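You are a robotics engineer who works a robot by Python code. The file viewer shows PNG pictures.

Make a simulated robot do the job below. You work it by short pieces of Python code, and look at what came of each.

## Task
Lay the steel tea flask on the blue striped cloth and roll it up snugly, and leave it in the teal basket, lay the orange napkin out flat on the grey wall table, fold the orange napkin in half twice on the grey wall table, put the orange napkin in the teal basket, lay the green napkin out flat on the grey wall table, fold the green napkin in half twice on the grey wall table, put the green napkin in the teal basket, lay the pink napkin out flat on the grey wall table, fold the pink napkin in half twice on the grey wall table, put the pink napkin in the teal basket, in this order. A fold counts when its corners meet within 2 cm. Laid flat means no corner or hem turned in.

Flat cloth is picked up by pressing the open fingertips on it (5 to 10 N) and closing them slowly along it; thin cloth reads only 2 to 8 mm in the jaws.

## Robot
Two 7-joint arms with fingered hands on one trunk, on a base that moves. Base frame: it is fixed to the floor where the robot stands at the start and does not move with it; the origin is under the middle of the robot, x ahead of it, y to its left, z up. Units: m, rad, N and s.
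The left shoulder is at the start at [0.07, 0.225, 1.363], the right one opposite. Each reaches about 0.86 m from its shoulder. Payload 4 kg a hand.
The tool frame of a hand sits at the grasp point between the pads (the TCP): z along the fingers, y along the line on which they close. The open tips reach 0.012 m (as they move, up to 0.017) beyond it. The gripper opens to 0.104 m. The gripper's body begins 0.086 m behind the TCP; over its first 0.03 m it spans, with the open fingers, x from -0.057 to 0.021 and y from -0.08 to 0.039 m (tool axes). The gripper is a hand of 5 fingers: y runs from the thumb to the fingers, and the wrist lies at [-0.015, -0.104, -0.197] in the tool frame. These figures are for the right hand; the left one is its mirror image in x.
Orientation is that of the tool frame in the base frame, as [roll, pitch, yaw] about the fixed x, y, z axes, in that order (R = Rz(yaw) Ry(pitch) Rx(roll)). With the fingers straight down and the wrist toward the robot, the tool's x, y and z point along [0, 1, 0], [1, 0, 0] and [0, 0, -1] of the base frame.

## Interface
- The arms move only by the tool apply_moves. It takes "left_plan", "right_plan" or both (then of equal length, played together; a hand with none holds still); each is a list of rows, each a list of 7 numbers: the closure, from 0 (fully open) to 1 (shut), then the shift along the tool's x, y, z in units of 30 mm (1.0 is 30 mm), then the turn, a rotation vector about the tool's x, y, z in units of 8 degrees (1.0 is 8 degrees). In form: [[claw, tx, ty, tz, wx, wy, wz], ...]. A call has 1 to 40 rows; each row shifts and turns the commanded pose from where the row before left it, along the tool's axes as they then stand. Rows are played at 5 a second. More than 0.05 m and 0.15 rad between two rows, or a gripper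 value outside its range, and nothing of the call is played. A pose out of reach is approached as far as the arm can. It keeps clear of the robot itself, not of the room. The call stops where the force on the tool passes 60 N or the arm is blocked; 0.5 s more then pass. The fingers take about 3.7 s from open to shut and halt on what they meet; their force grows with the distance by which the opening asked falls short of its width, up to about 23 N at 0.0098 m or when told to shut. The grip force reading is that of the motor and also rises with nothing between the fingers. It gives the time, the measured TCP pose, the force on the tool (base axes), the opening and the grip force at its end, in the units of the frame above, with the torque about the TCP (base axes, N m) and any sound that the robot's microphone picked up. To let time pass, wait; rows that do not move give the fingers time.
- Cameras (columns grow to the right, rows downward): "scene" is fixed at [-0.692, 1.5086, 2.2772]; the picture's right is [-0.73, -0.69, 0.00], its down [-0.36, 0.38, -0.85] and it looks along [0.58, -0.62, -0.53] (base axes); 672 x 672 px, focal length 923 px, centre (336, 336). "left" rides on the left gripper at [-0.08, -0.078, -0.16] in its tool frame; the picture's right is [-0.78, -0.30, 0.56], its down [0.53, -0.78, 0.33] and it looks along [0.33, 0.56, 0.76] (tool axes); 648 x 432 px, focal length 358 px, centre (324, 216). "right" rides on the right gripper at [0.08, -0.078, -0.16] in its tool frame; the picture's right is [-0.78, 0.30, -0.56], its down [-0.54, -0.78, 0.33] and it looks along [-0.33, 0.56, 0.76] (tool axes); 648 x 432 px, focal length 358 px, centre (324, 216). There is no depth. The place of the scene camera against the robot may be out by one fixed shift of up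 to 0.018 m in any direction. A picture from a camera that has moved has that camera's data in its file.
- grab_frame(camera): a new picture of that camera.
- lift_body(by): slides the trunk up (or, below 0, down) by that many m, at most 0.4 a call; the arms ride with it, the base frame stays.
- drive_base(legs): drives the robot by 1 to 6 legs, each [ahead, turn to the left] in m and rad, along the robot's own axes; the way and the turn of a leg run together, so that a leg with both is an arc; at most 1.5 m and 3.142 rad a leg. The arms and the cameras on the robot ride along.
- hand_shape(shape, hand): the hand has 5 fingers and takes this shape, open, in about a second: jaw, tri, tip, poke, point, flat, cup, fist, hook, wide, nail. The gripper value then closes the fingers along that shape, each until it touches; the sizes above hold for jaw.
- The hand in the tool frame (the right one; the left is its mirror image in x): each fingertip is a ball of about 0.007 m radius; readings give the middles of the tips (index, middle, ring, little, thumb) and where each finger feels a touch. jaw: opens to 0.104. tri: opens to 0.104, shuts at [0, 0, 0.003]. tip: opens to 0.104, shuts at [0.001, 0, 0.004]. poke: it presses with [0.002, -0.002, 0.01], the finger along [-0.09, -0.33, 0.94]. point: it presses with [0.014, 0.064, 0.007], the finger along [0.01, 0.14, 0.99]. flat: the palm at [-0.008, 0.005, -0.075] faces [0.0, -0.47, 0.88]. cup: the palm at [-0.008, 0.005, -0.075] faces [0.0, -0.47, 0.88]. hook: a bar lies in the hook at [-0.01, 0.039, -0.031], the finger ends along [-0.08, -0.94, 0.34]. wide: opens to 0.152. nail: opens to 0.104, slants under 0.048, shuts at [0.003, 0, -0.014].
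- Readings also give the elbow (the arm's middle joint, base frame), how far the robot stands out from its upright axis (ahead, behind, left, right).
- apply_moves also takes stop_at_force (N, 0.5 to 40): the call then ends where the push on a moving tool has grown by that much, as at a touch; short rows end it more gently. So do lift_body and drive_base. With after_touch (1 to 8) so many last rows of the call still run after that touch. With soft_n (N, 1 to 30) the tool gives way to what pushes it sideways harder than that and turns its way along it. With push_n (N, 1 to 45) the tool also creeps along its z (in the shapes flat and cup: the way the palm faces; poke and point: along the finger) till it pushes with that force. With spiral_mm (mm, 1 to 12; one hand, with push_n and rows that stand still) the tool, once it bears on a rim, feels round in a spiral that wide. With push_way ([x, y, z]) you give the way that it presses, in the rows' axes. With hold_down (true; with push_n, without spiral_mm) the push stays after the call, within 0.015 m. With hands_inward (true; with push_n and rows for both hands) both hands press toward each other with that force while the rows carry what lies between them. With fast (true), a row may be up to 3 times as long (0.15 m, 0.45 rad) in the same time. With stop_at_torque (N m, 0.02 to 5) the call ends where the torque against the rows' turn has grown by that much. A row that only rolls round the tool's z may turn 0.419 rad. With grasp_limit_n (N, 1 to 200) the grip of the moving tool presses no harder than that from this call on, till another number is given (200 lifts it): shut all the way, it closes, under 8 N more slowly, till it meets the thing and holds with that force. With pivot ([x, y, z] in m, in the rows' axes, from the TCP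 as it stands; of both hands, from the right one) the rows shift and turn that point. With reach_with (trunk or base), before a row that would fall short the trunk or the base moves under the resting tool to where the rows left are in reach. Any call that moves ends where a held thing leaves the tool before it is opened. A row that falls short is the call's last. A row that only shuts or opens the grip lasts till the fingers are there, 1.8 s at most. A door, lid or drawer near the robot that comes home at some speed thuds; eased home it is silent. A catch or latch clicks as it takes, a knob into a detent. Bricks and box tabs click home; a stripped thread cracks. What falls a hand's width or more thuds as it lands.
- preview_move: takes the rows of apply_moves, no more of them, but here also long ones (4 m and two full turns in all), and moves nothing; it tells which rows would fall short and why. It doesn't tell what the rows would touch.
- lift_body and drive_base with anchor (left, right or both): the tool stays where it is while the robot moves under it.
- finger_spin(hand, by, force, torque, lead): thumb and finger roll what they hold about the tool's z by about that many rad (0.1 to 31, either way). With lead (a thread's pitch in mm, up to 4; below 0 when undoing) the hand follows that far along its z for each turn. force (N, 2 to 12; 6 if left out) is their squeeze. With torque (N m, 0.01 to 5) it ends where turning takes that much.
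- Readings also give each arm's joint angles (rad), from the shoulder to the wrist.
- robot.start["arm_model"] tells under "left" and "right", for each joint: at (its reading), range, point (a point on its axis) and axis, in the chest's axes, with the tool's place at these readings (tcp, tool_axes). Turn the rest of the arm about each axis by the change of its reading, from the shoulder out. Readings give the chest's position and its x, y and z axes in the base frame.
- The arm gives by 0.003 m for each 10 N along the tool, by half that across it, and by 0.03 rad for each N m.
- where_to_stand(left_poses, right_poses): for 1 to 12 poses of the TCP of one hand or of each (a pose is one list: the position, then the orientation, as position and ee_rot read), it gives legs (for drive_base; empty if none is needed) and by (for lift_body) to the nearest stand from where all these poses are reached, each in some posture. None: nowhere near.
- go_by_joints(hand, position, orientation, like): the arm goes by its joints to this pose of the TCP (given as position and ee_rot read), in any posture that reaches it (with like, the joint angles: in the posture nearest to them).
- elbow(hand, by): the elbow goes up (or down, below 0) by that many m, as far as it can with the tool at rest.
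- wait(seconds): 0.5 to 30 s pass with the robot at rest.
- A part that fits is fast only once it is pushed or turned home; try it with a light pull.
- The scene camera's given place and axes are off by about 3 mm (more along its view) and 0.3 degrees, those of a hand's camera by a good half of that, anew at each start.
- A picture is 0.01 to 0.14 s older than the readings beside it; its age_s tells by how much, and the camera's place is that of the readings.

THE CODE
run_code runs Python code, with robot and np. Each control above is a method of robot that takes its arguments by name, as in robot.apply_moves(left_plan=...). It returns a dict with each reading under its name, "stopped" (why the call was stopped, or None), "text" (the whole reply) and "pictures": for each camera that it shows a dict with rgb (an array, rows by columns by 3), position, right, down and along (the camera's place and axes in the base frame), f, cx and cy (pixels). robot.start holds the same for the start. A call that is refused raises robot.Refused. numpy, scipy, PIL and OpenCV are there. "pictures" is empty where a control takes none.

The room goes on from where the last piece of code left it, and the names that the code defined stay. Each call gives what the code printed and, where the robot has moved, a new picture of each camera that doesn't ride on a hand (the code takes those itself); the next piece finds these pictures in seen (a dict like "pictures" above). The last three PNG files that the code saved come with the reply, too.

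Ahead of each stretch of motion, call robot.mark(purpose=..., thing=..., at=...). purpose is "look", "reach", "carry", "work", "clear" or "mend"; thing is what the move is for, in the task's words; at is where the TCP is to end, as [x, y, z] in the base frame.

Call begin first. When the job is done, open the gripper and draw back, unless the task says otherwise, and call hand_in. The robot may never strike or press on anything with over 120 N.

Request:
begin()

```text
The code runs in /workdir/runs/start0.
clock: 0.0
left_position: [0.5498, 0.2442, 1.4461]
left_ee_rot: [-3.14, 0.0, 1.573]
left_ft_force: [0.0, 0.0, 0.0]
left_ft_torque: [0.0, 0.0, 0.0]
left_width: 0.1036
left_finger_force: 0.0
left_shape: jaw
left_fingertips: [[-0.0058, 0.0582, 0.0039], [0.0111, 0.0585, 0.0041], [0.0278, 0.0593, -0.0004], [0.0432, 0.0569, -0.0195], [0.0, -0.0583, 0.0021]]
left_joint angles: [1.939, 0.826, -1.162, 1.649, 1.393, -1.782, 0.768]
left_elbow: [0.289, 0.455, 1.456]
right_position: [0.3456, -0.1464, 1.3191]
right_ee_rot: [-3.138, 0.002, 1.571]
right_ft_force: [0.0, 0.0, 0.0]
right_ft_torque: [0.0, 0.0, 0.0]
right_width: 0.1037
right_finger_force: 0.0
right_shape: jaw
right_fingertips: [[0.0051, 0.0581, 0.0028], [-0.0114, 0.0597, 0.0044], [-0.028, 0.0592, -0.0001], [-0.0425, 0.0574, -0.019], [0.0, -0.0594, 0.002]]
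right_joint angles: [1.717, 0.766, -0.932, 2.524, -1.562, 2.016, -1.497]
right_elbow: [0.315, -0.442, 1.411]
trunk travel left (down, up): [-0.858, 0.082]
robot x, y, heading: [0.0024, 0.0002, -0.003]
stands out: [0.63, 0.27, 0.53, 0.52]
chest position: [0.0076, 0.0006, 1.3635]
chest axes: [[1.0, 0.0, -0.0056], [0.0, 1.0, -0.0004], [0.0056, 0.0004, 1.0]]
at 0 s; pictures: scene
```

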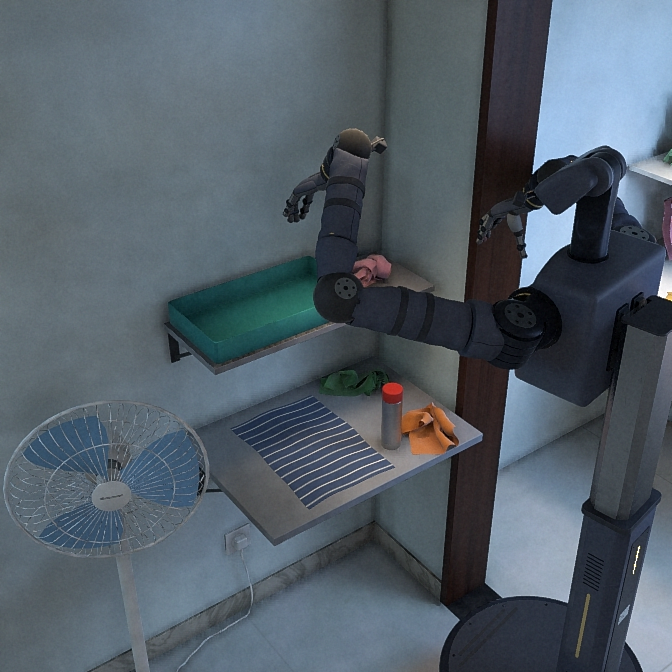

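```python
from PIL import Image
import json
print(robot.start.keys())
for k,v in robot.start.items():
    if k not in('pictures',): print(k, v)
P={}
for c in ['scene','left','right']:
    r=robot.grab_frame(camera=c)
    p=r['pictures'][c]
    P[c]=p
    print(c,{k:v for k,v in p.items() if k!='rgb'})
    im=Image.fromarray(p['rgb'])
    im=im.resize((im.width*2,im.height*2),Image.LANCZOS)
    im.save(f'{c}0.png')
```

```text
dict_keys(['stopped', 'text', 'clock', 'left_position', 'left_ee_rot', 'left_ft_force', 'left_ft_torque', 'left_width', 'left_finger_force', 'left_shape', 'left_fingertips', 'left_joint angles', 'left_elbow', 'right_position', 'right_ee_rot', 'right_ft_force', 'right_ft_torque', 'right_width', 'right_finger_force', 'right_shape', 'right_fingertips', 'right_joint angles', 'right_elbow', 'trunk travel left (down, up)', 'robot x, y, heading', 'stands out', 'chest position', 'chest axes', 'pictures', 'arm_model'])
stopped None
text clock: 0.0
left_position: [0.5498, 0.2442, 1.4461]
left_ee_rot: [-3.14, 0.0, 1.573]
left_ft_force: [0.0, 0.0, 0.0]
left_ft_torque: [0.0, 0.0, 0.0]
left_width: 0.1036
left_finger_force: 0.0
left_shape: jaw
left_fingertips: [[-0.0058, 0.0582, 0.0039], [0.0111, 0.0585, 0.0041], [0.0278, 0.0593, -0.0004], [0.0432, 0.0569, -0.0195], [0.0, -0.0583, 0.0021]]
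left_joint angles: [1.939, 0.826, -1.162, 1.649, 1.393, -1.782, 0.768]
left_elbow: [0.289, 0.455, 1.456]
right_position: [0.3456, -0.1464, 1.3191]
right_ee_rot: [-3.138, 0.002, 1.571]
right_ft_force: [0.0, 0.0, 0.0]
right_ft_torque: [0.0, 0.0, 0.0]
right_width: 0.1037
right_finger_force: 0.0
right_shape: jaw
right_fingertips: [[0.0051, 0.0581, 0.0028], [-0.0114, 0.0597, 0.0044], [-0.028, 0.0592, -0.0001], [-0.0425, 0.0574, -0.019], [0.0, -0.0594, 0.002]]
right_joint angles: [1.717, 0.766, -0.932, 2.524, -1.562, 2.016, -1.497]
right_elbow: [0.315, -0.442, 1.411]
trunk travel left (down, up): [-0.858, 0.082]
robot x, y, heading: [0.0024, 0.0002, -0.003]
stands out: [0.63, 0.27, 0.53, 0.52]
chest position: [0.0076, 0.0006, 1.3635]
chest axes: [[1.0, 0.0, -0.0056], [0.0, 1.0, -0.0004], [0.0056, 0.0004, 1.0]]
clock 0.0
left_position [0.5498, 0.2442, 1.4461]
left_ee_rot [-3.14, 0.0, 1.573]
left_ft_force [0.0, 0.0, 0.0]
left_ft_torque [0.0, 0.0, 0.0]
left_width 0.1036
left_finger_force 0.0
left_shape jaw
left_fingertips [[-0.0058, 0.0582, 0.0039], [0.0111, 0.0585, 0.0041], [0.0278, 0.0593, -0.0004], [0.0432, 0.0569, -0.0195], [0.0, -0.0583, 0.0021]]
left_joint angles [1.939, 0.826, -1.162, 1.649, 1.393, -1.782, 0.768]
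left_elbow [0.289, 0.455, 1.456]
right_position [0.3456, -0.1464, 1.3191]
right_ee_rot [-3.138, 0.002, 1.571]
right_ft_force [0.0, 0.0, 0.0]
right_ft_torque [0.0, 0.0, 0.0]
right_width 0.1037
right_finger_force 0.0
right_shape jaw
right_fingertips [[0.0051, 0.0581, 0.0028], [-0.0114, 0.0597, 0.0044], [-0.028, 0.0592, -0.0001], [-0.0425, 0.0574, -0.019], [0.0, -0.0594, 0.002]]
right_joint angles [1.717, 0.766, -0.932, 2.524, -1.562, 2.016, -1.497]
right_elbow [0.315, -0.442, 1.411]
trunk travel left (down, up) [-0.858, 0.082]
robot x, y, heading [0.0024, 0.0002, -0.003]
stands out [0.63, 0.27, 0.53, 0.52]
chest position [0.0076, 0.0006, 1.3635]
chest axes [[1.0, 0.0, -0.0056], [0.0, 1.0, -0.0004], [0.0056, 0.0004, 1.0]]
arm_model {'left': {'at': [1.93924, 0.82537, -1.16169, 1.65003, 1.39242, -1.78216, 0.7676], 'range': [[-1.15192, 2.96706], [-0.40143, 2.56563], [-2.56563, 2.56563], [0.03491, 2.51327], [-2.86234, 2.86234], [-2.00713, 2.00713], [-3.00197, 3.00197]], 'point': [[0.0624, 0.1544, -0.0005], [0.0624, 0.2244, -0.0004], [0.125, 0.2971, 0.0241], [0.2805, 0.4544, 0.0938], [0.3365, 0.4007, 0.1587], [0.4273, 0.2576, 0.2841], [0.4609, 0.2577, 0.2405]], 'axis': [[0.0, -1.0, -0.0004], [-0.3653, -0.0004, 0.9309], [-0.6314, -0.7347, -0.2481], [0.6072, -0.2695, -0.7474], [-0.4307, 0.6789, -0.5947], [-0.5493, -0.72, -0.4241], [-0.6098, -0.0016, 0.7926]], 'slides': [False, False, False, False, False, False, False], 'tcp': [0.5338, 0.2429, 0.0879], 'tool_axes': [[-0.0015, 1.0, 0.0009], [0.9999, 0.0015, 0.01], [0.01, 0.0009, -0.9999]]}, 'right': {'at': [1.71758, 0.76603, -0.93166, 2.52392, -1.56242, 2.01655, -1.49819], 'range': [[-1.15192, 2.96706], [-0.40143, 2.56563], [-2.56563, 2.56563], [0.03491, 2.51327], [-2.86234, 2.86234], [-2.00713, 2.00713], [-3.00197, 3.00197]], 'point':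 [[0.0624, -0.1556, -0.0006], [0.0624, -0.2256, -0.0006], [0.133, -0.2942, 0.0102], [0.3067, -0.4428, 0.0488], [0.2912, -0.3522, 0.091], [0.2249, -0.1624, 0.1546], [0.2584, -0.1624, 0.1109]], 'axis': [[0.0, -1.0, -0.0004], [0.1517, 0.0004, -0.9884], [0.7123, -0.6933, 0.109], [-0.5305, -0.4302, 0.7304], [-0.3146, 0.9, 0.3016], [-0.7915, -0.0734, -0.6067], [0.6084, -0.0004, -0.7937]], 'slides': [False, False, False, False, False, False, False], 'tcp': [0.331, -0.1475, -0.0418], 'tool_axes': [[-0.0005, 1.0, -0.0008], [1.0, 0.0005, 0.0082], [0.0082, -0.0008, -1.0]]}}
scene {'position': array([-0.692 ,  1.5086,  2.2772]), 'right': array([-0.7275, -0.6861,  0.    ]), 'down': array([-0.3623,  0.3842, -0.8492]), 'along': array([ 0.5826, -0.6178, -0.5281]), 'f': 923.2, 'cx': 336.0, 'cy': 336.0, 'age_s': 0.029}
left {'position': array([0.4727, 0.1647, 1.6068]), 'right': array([-0.2958, -0.7767, -0.5561]), 'down': array([-0.7785,  0.5333, -0.3309]), 'along': array([ 0.5535,  0.3351, -0.7624]), 'f': 358.4, 'cx': 324.0, 'cy': 216.0, 'age_s': 0.042}
right {'position': array([ 0.2678, -0.0656,  1.479 ]), 'right': array([ 0.2987, -0.775 ,  0.5569]), 'down': array([-0.7777, -0.5358, -0.3286]), 'along': array([ 0.553 , -0.335 , -0.7629]), 'f': 358.4, 'cx': 324.0, 'cy': 216.0, 'age_s': 0.05}
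at 0 s; pictures: scene0.png, left0.png, right0.png
```

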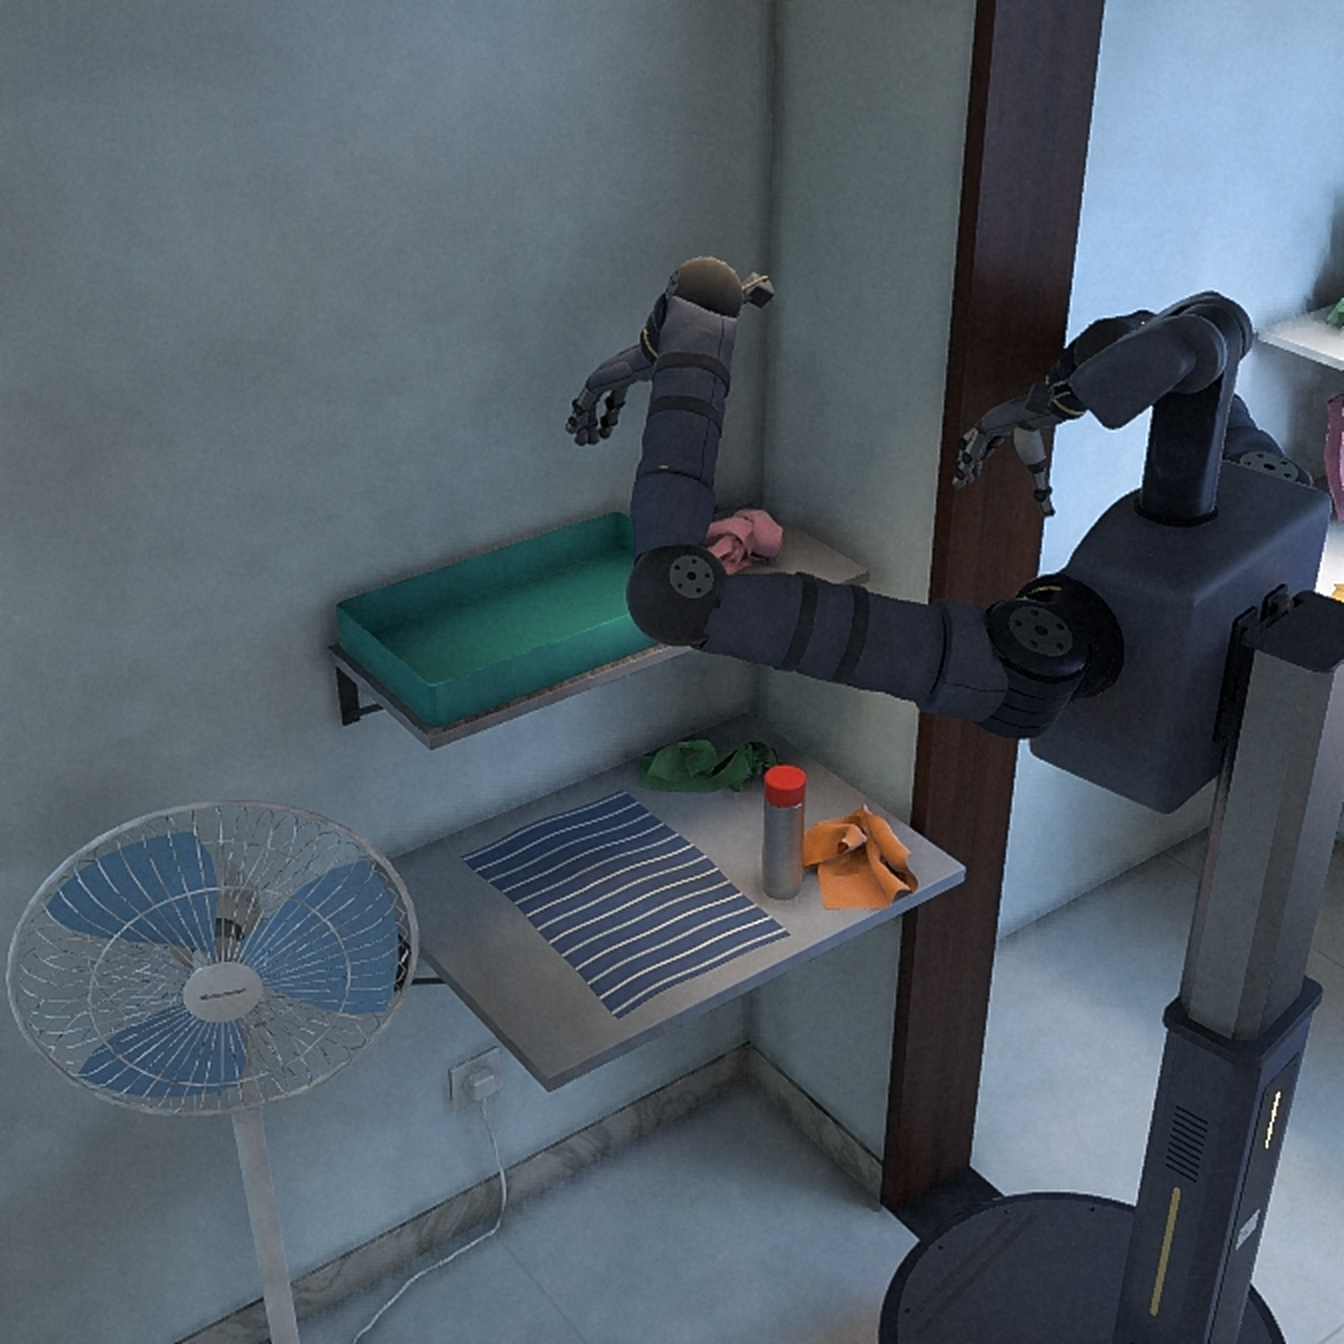

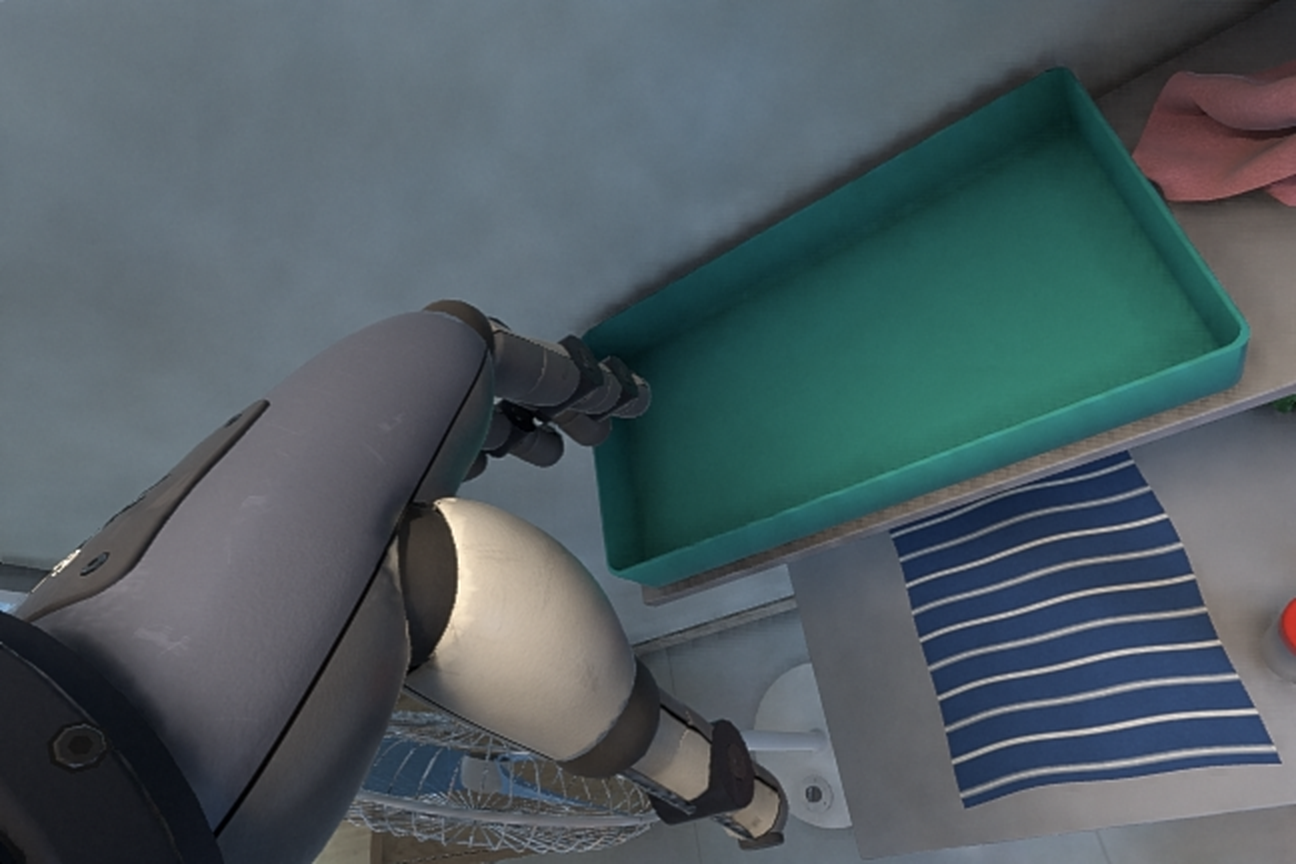

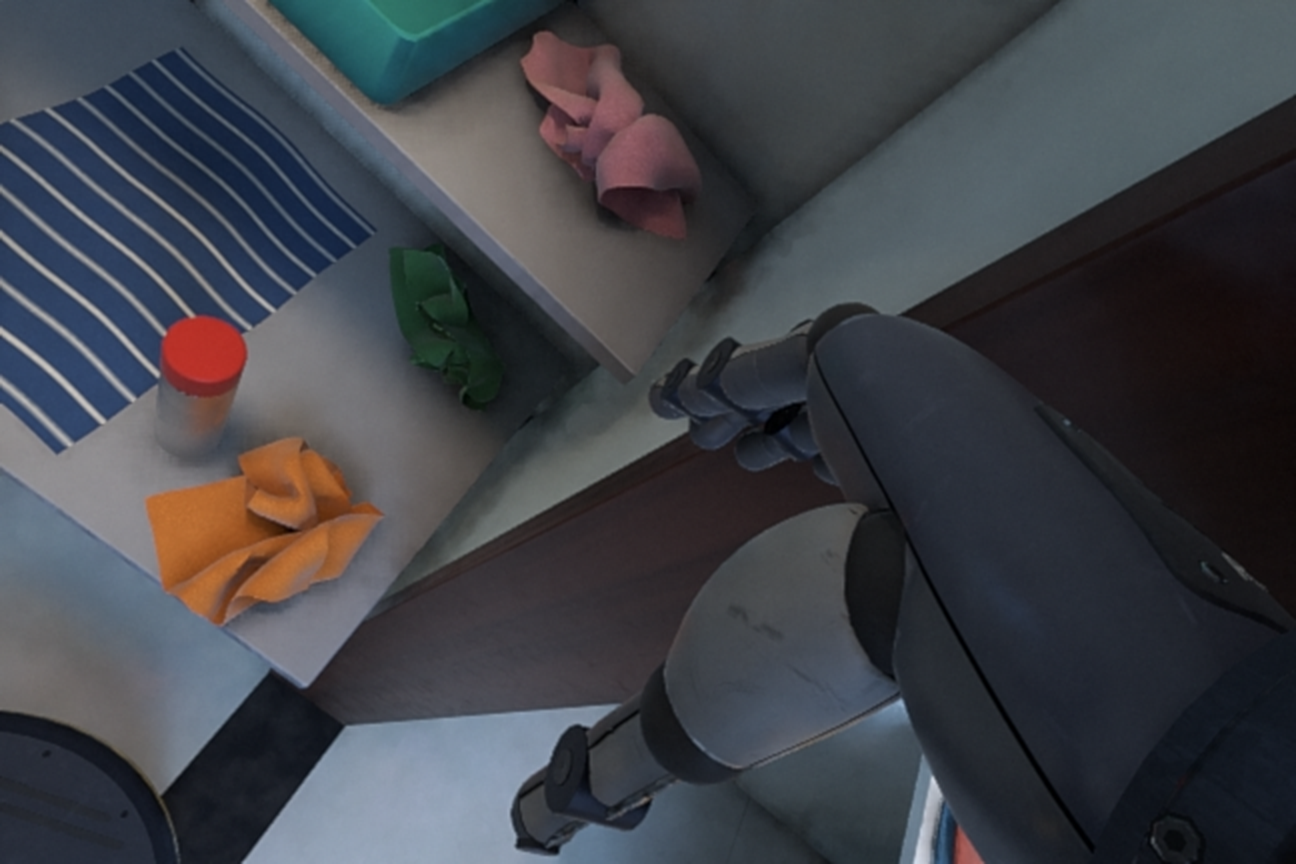

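```python
import cv2
from scipy.spatial.transform import Rotation as Rot
np.set_printoptions(precision=4,suppress=True)
def ray(p,u,v):
    d=p['along']+p['right']*(u-p['cx'])/p['f']+p['down']*(v-p['cy'])/p['f']
    return np.array(p['position']),d/np.linalg.norm(d)
def tri(obs):
    A=np.zeros((3,3));b=np.zeros(3)
    for p,u,v in obs:
        o,d=ray(p,u,v);M=np.eye(3)-np.outer(d,d);A+=M;b+=M@o
    x=np.linalg.solve(A,b)
    e=[np.linalg.norm(np.cross(x-ray(*ob)[0],ray(*ob)[1])) for ob in obs]
    return x,np.round(e,4)
def onz(p,u,v,z):
    o,d=ray(p,u,v);return o+d*(z-o[2])/d[2]
def proj(p,X):
    X=np.asarray(X,float)-p['position']
    z=X@p['along']
    return np.stack([p['cx']+p['f']*(X@p['right'])/z,p['cy']+p['f']*(X@p['down'])/z],-1)
def crop(p,box,s,name,gain=1.0):
    im=Image.fromarray(np.clip(p['rgb'].astype(float)*gain,0,255).astype(np.uint8)).crop(box)
    im=im.resize((int(im.width*s),int(im.height*s)),Image.BICUBIC);im.save(name)
S,L,R=P['scene'],P['left'],P['right']
h=lambda u,v:(u/2,v/2)
print('cloth near right',tri([(S,*h(790,936)),(L,*h(1281,764)),(R,*h(57,453))]))
print('cloth near left',tri([(S,*h(617,1018)),(L,*h(965,808))]))
print('cloth far right',tri([(S,*h(624,792)),(R,*h(377,232))]))
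print('cloth far left',tri([(S,*h(462,857)),(R,*h(180,47))]))
print('table near right',tri([(S,*h(965,868)),(R,*h(304,686))]))
print('table near left',tri([(S,*h(549,1078)),(L,*h(864,860))]))
print('flask top',tri([(S,*h(785,777)),(R,*h(204,349))]))
print('shelf near right',tri([(S,*h(868,571)),(R,*h(634,374))]))
print('shelf near left',tri([(S,*h(432,738)),(L,*h(641,591))]))
print('basket near left',tri([(S,*h(433,684)),(L,*h(611,572))]))
print('basket far left',tri([(S,*h(337,604)),(L,*h(583,335))]))
print('basket far right',tri([(S,*h(619,512)),(L,*h(1064,66))]))
print('basket near right',tri([(R,*h(408,38)),(L,*h(1248,338))]))
crop(S,(190,330,510,560),4,'s_c.png',1.4)
```

```text
cloth near right (array([0.4317, 0.1015, 0.7698]), array([0.0007, 0.0015, 0.0011]))
cloth near left (array([0.4832, 0.3569, 0.771 ]), array([0.0005, 0.0005]))
cloth far right (array([0.8005, 0.0217, 0.7678]), array([0.0022, 0.0022]))
cloth far left (array([0.85  , 0.2779, 0.7703]), array([0.0027, 0.0027]))
table near right (array([ 0.3504, -0.1596,  0.7736]), array([0.0002, 0.0002]))
table near left (array([0.4728, 0.4778, 0.7664]), array([0.0006, 0.0006]))
flask top (array([0.4978, 0.0382, 0.9483]), array([0.0027, 0.0027]))
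shelf near right (array([ 0.5646, -0.1983,  1.1205]), array([0.0033, 0.0033]))
shelf near left (array([0.6966, 0.4357, 1.1141]), array([0.0037, 0.0037]))
basket near left (array([0.6977, 0.4232, 1.177 ]), array([0.0006, 0.0006]))
basket far left (array([0.9213, 0.3825, 1.1734]), array([0.0023, 0.0023]))
basket far right (array([ 0.8384, -0.0157,  1.1796]), array([0.002, 0.002]))
basket near right (array([0.6234, 0.0226, 1.1688]), array([0.0003, 0.0003]))
at 0 s; pictures: s_c.png
```

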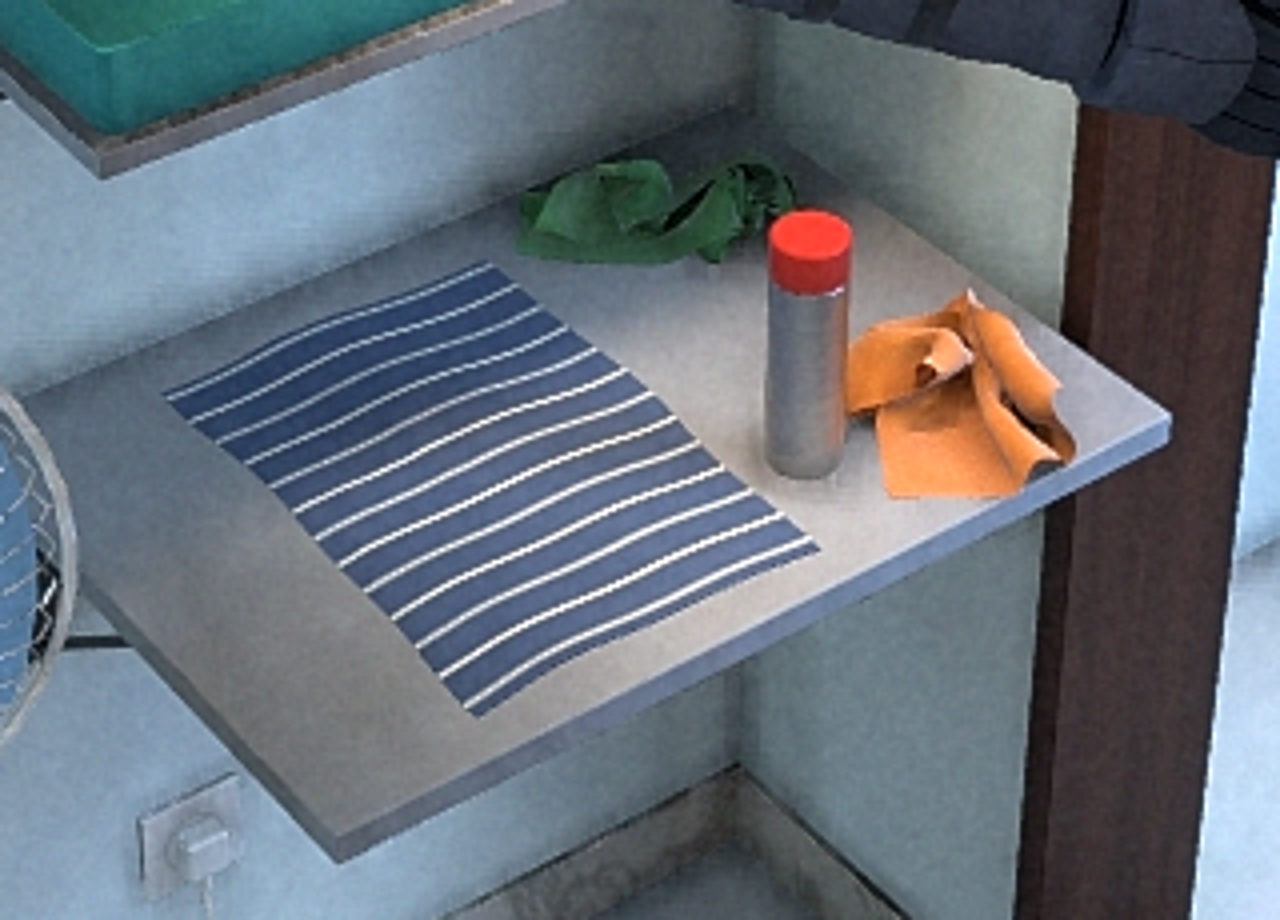

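```python
from PIL import ImageDraw
ZT=0.770
YAW=np.arctan2(-(0.4728-0.3504),(0.4778+0.1596))
print(np.degrees(YAW))
O=np.array([0.3504,-0.1596,0.0])
RT=Rot.from_euler('z',YAW).as_matrix()
def T2B(q): return np.asarray(q,float)@RT.T+O
def B2T(x): return (np.asarray(x,float)-O)@RT
def ortho(p,z=None,ur=(-0.06,0.52),vr=(-0.05,0.70),res=0.0006,gain=1.3,grid=0.05,name=None,pts=None):
    z=ZT if z is None else z
    us=np.arange(ur[1],ur[0],-res);vs=np.arange(vr[1],vr[0],-res)
    U,V=np.meshgrid(us,vs,indexing='ij')
    X=T2B(np.stack([U,V,np.full_like(U,z)],-1))
    uv=proj(p,X).astype(np.float32)
    dep=(X-p['position'])@p['along']
    img=cv2.remap(p['rgb'],uv[...,0]-0.5,uv[...,1]-0.5,cv2.INTER_CUBIC)
    img[dep<0.01]=0
    img=np.clip(img.astype(float)*gain,0,255).astype(np.uint8)
    im=Image.fromarray(img);d=ImageDraw.Draw(im,'RGBA')
    if grid:
        for u in np.arange(np.ceil(ur[0]/grid)*grid,ur[1],grid):
            y=(ur[1]-u)/res;d.line([(0,y),(im.width,y)],fill=(255,255,0,70));d.text((2,y),f'u{u:.2f}',fill=(255,255,0,255))
        for v in np.arange(np.ceil(vr[0]/grid)*grid,vr[1],grid):
            x=(vr[1]-v)/res;d.line([(x,0),(x,im.height)],fill=(255,255,0,70));d.text((x+2,2),f'v{v:.2f}',fill=(255,255,0,255))
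    if pts is not None:
        for q in pts:
            x=(vr[1]-q[1])/res;y=(ur[1]-q[0])/res;d.ellipse([x-3,y-3,x+3,y+3],outline=(255,0,255,255))
    if name: im.save(name)
    return im
ortho(S,name='oS.png');ortho(L,name='oL.png');ortho(R,name='oR.png')
print('door frame floor corners',B2T(onz(S,*h(884,1208),0)),B2T(onz(S,*h(905,1200),0)),B2T(onz(S,*h(972,1170),0)),B2T(onz(R,*h(343,725),0)))
print('room corner',B2T(onz(S,*h(750,1090),0)))
print('fan base',B2T(onz(L,*h(820,742),0.05)))
for q in [[0.5646,-0.1983,1.12],[0.6966,0.4357,1.114],[0.6977,0.4232,1.177],[0.9213,0.3825,1.1734],[0.8384,-0.0157,1.1796],[0.6234,0.0226,1.1688],[0.4978,0.0382,0.9483],[0,0,0]]: print(B2T(q))
```

```text
-10.87018985467125
door frame floor corners [ 0.1232 -0.029   0.    ] [ 0.116  -0.0672  0.    ] [ 0.0996 -0.1983  0.    ] [ 0.0946 -0.1839  0.    ]
room corner [ 0.4541 -0.0161  0.    ]
fan base [0.1664 0.941  0.05  ]
[0.2177 0.0024 1.12  ]
[0.2277 0.6499 1.114 ]
[0.2312 0.6378 1.177 ]
[0.4584 0.64   1.1734]
[0.4521 0.2333 1.1796]
[0.2337 0.2304 1.1688]
[0.1075 0.222  0.9483]
[-0.3742  0.0907  0.    ]
at 0 s; pictures: oS.png, oL.png, oR.png
```

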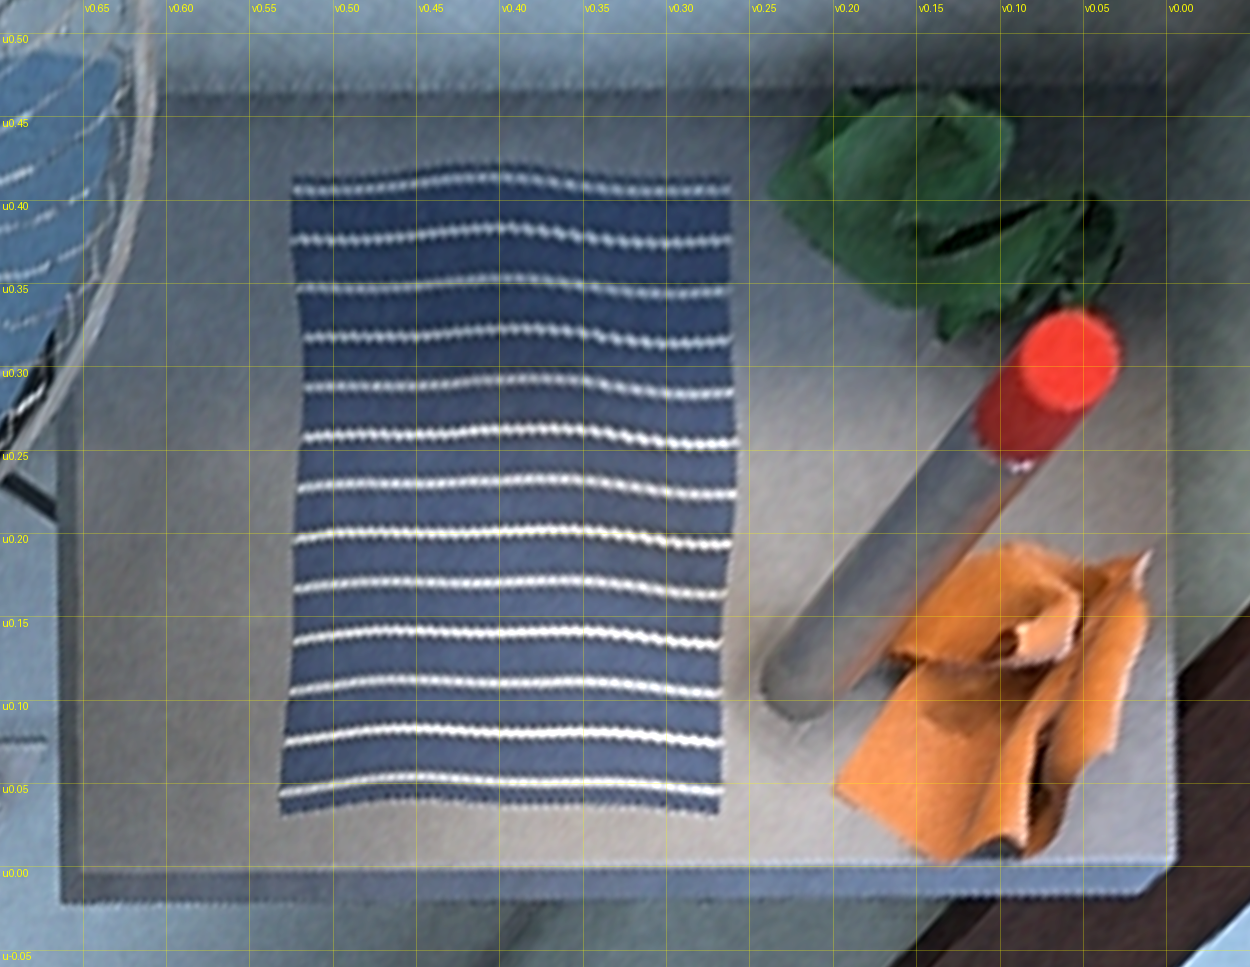

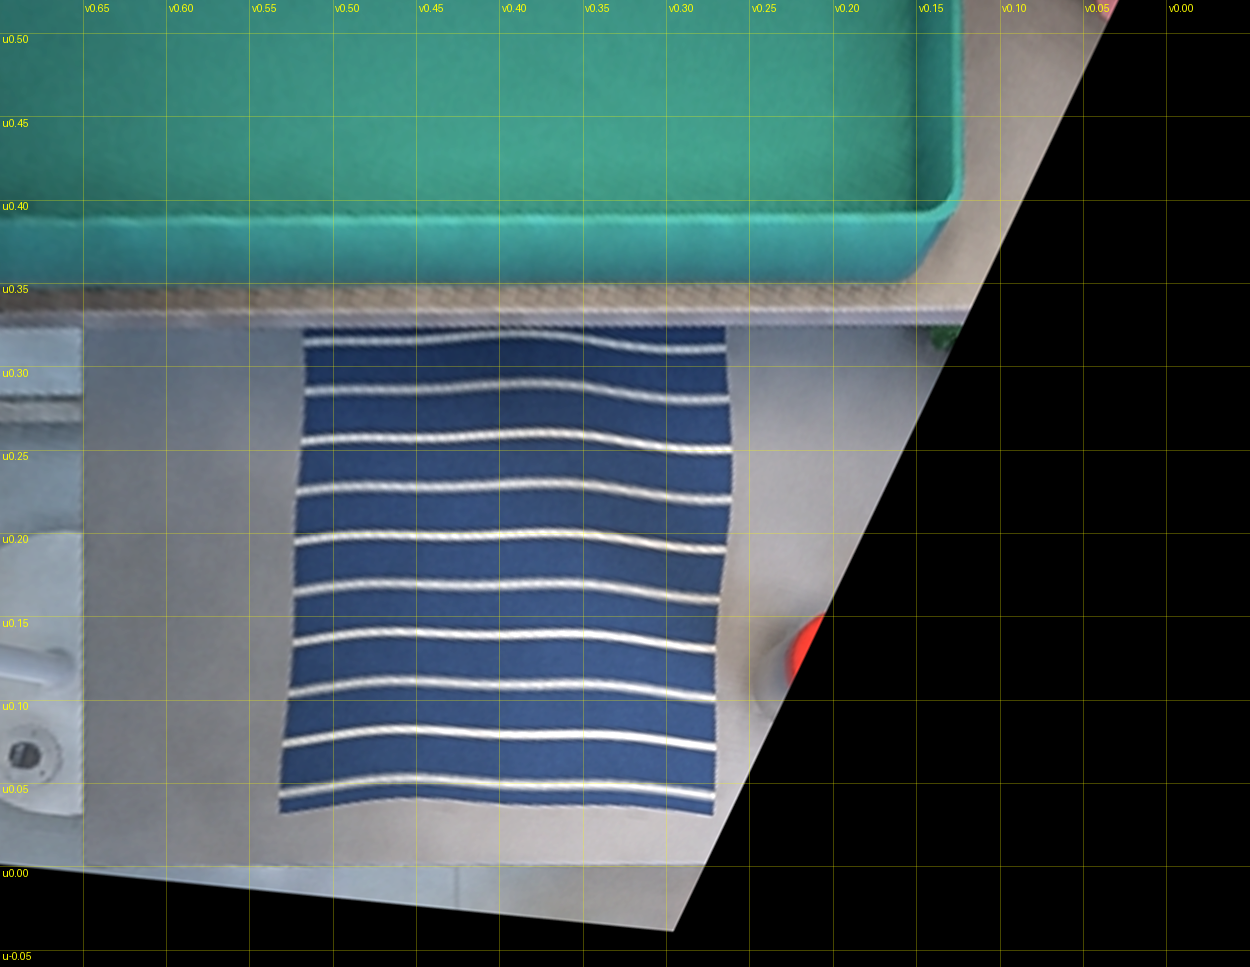

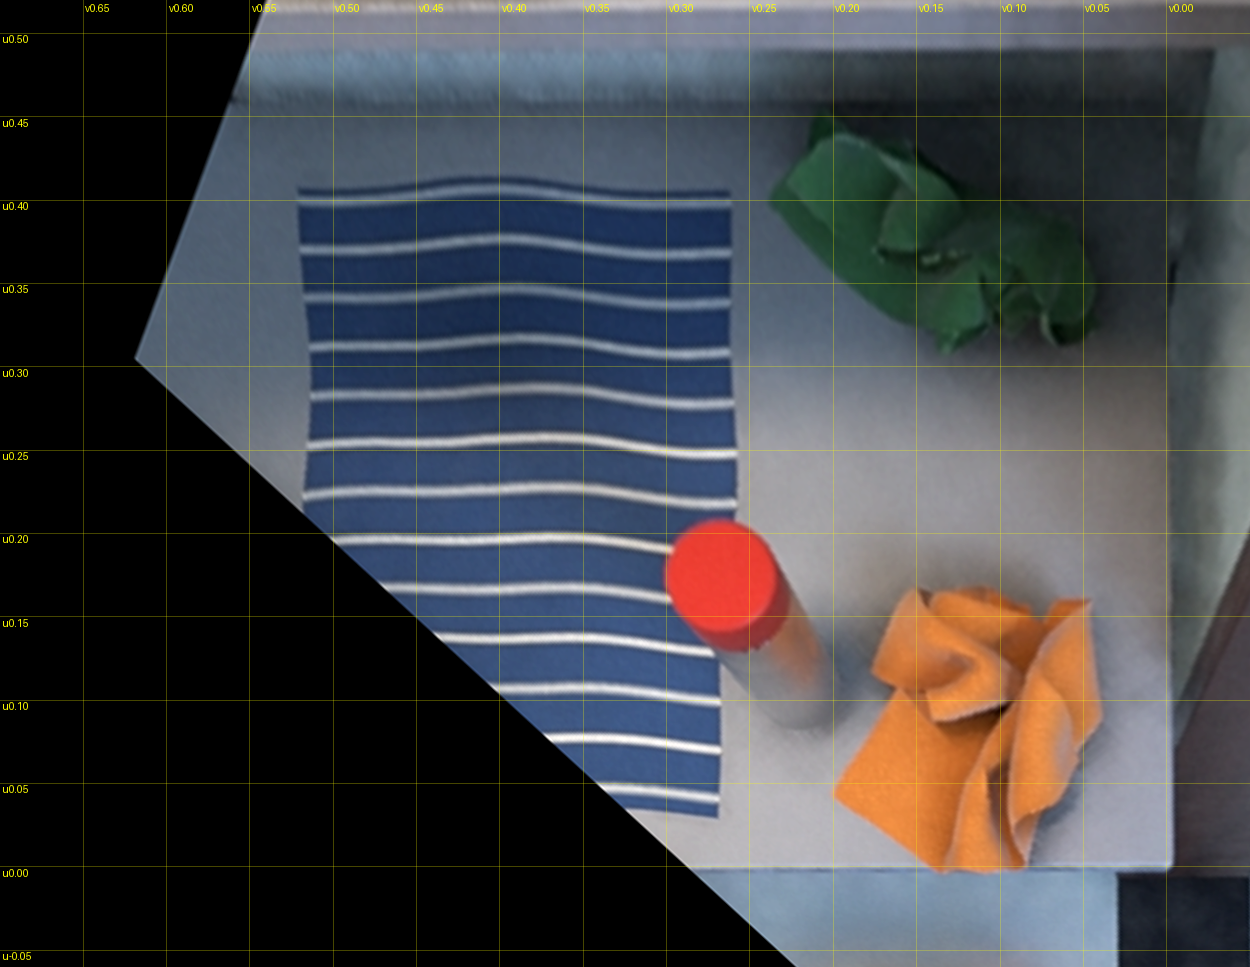

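```python
crop(R,(50,140,230,330),6,'r_or.png',1.3)
crop(R,(170,0,370,220),5,'r_gp.png',1.8)
from scipy.optimize import least_squares
# fan cage rim
sp=[h(8,965),h(30,890),h(100,830),h(230,800),h(340,825),h(405,895),h(417,945),h(390,1020),h(310,1085),h(190,1114),h(90,1098),h(25,1040)]
lp=[h(352,806),h(420,818),h(500,826),h(580,826),h(650,816)]
def circ(x,t):
    c=x[:3];n=np.array([np.cos(x[3])*np.cos(x[4]),np.sin(x[3])*np.cos(x[4]),np.sin(x[4])])
    a=np.cross(n,[0,0,1]);a/=np.linalg.norm(a);b=np.cross(n,a)
    return c+x[5]*(np.outer(np.cos(t),a)+np.outer(np.sin(t),b))
t=np.linspace(0,2*np.pi,1440)
def res(x):
    C=circ(x,t);r=[]
    for p,pts in((S,sp),(L,lp)):
        uv=proj(p,C)
        r+=[np.min(np.linalg.norm(uv-np.array(q),axis=1)) for q in pts]
    return r
s=least_squares(res,[0.62,0.8,1.0,np.pi,0,0.2],diff_step=1e-3)
print(s.x,s.cost,B2T(s.x[:3]))
C=B2T(circ(s.x,t));print(C.min(0),C.max(0),C[C[:,1].argmin()])
r=robot.preview_move(left_plan=[[0,0,-3,3,0,0,0]])
print(r)
```

```text
[0.6564 0.7671 1.0107 2.6309 0.0425 0.2042] 23.18089757876612 [0.1258 0.9677 1.0107]
[0.0608 0.774  0.8066] [0.1907 1.1615 1.2147] [0.0615 0.774  1.0138]
{'stopped': None, 'text': 'every row is in reach\nleft fingertips at the last pose, as now bent (base frame): [[0.516, 0.238, 1.353], [0.517, 0.255, 1.352], [0.518, 0.272, 1.356], [0.515, 0.287, 1.375], [0.399, 0.243, 1.354]]', 'every row is in reach': '', 'left fingertips at the last pose, as now bent (base frame)': [[0.516, 0.238, 1.353], [0.517, 0.255, 1.352], [0.518, 0.272, 1.356], [0.515, 0.287, 1.375], [0.399, 0.243, 1.354]], 'pictures': {}}
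at 0 s; pictures: scene, r_or.png, r_gp.png
```

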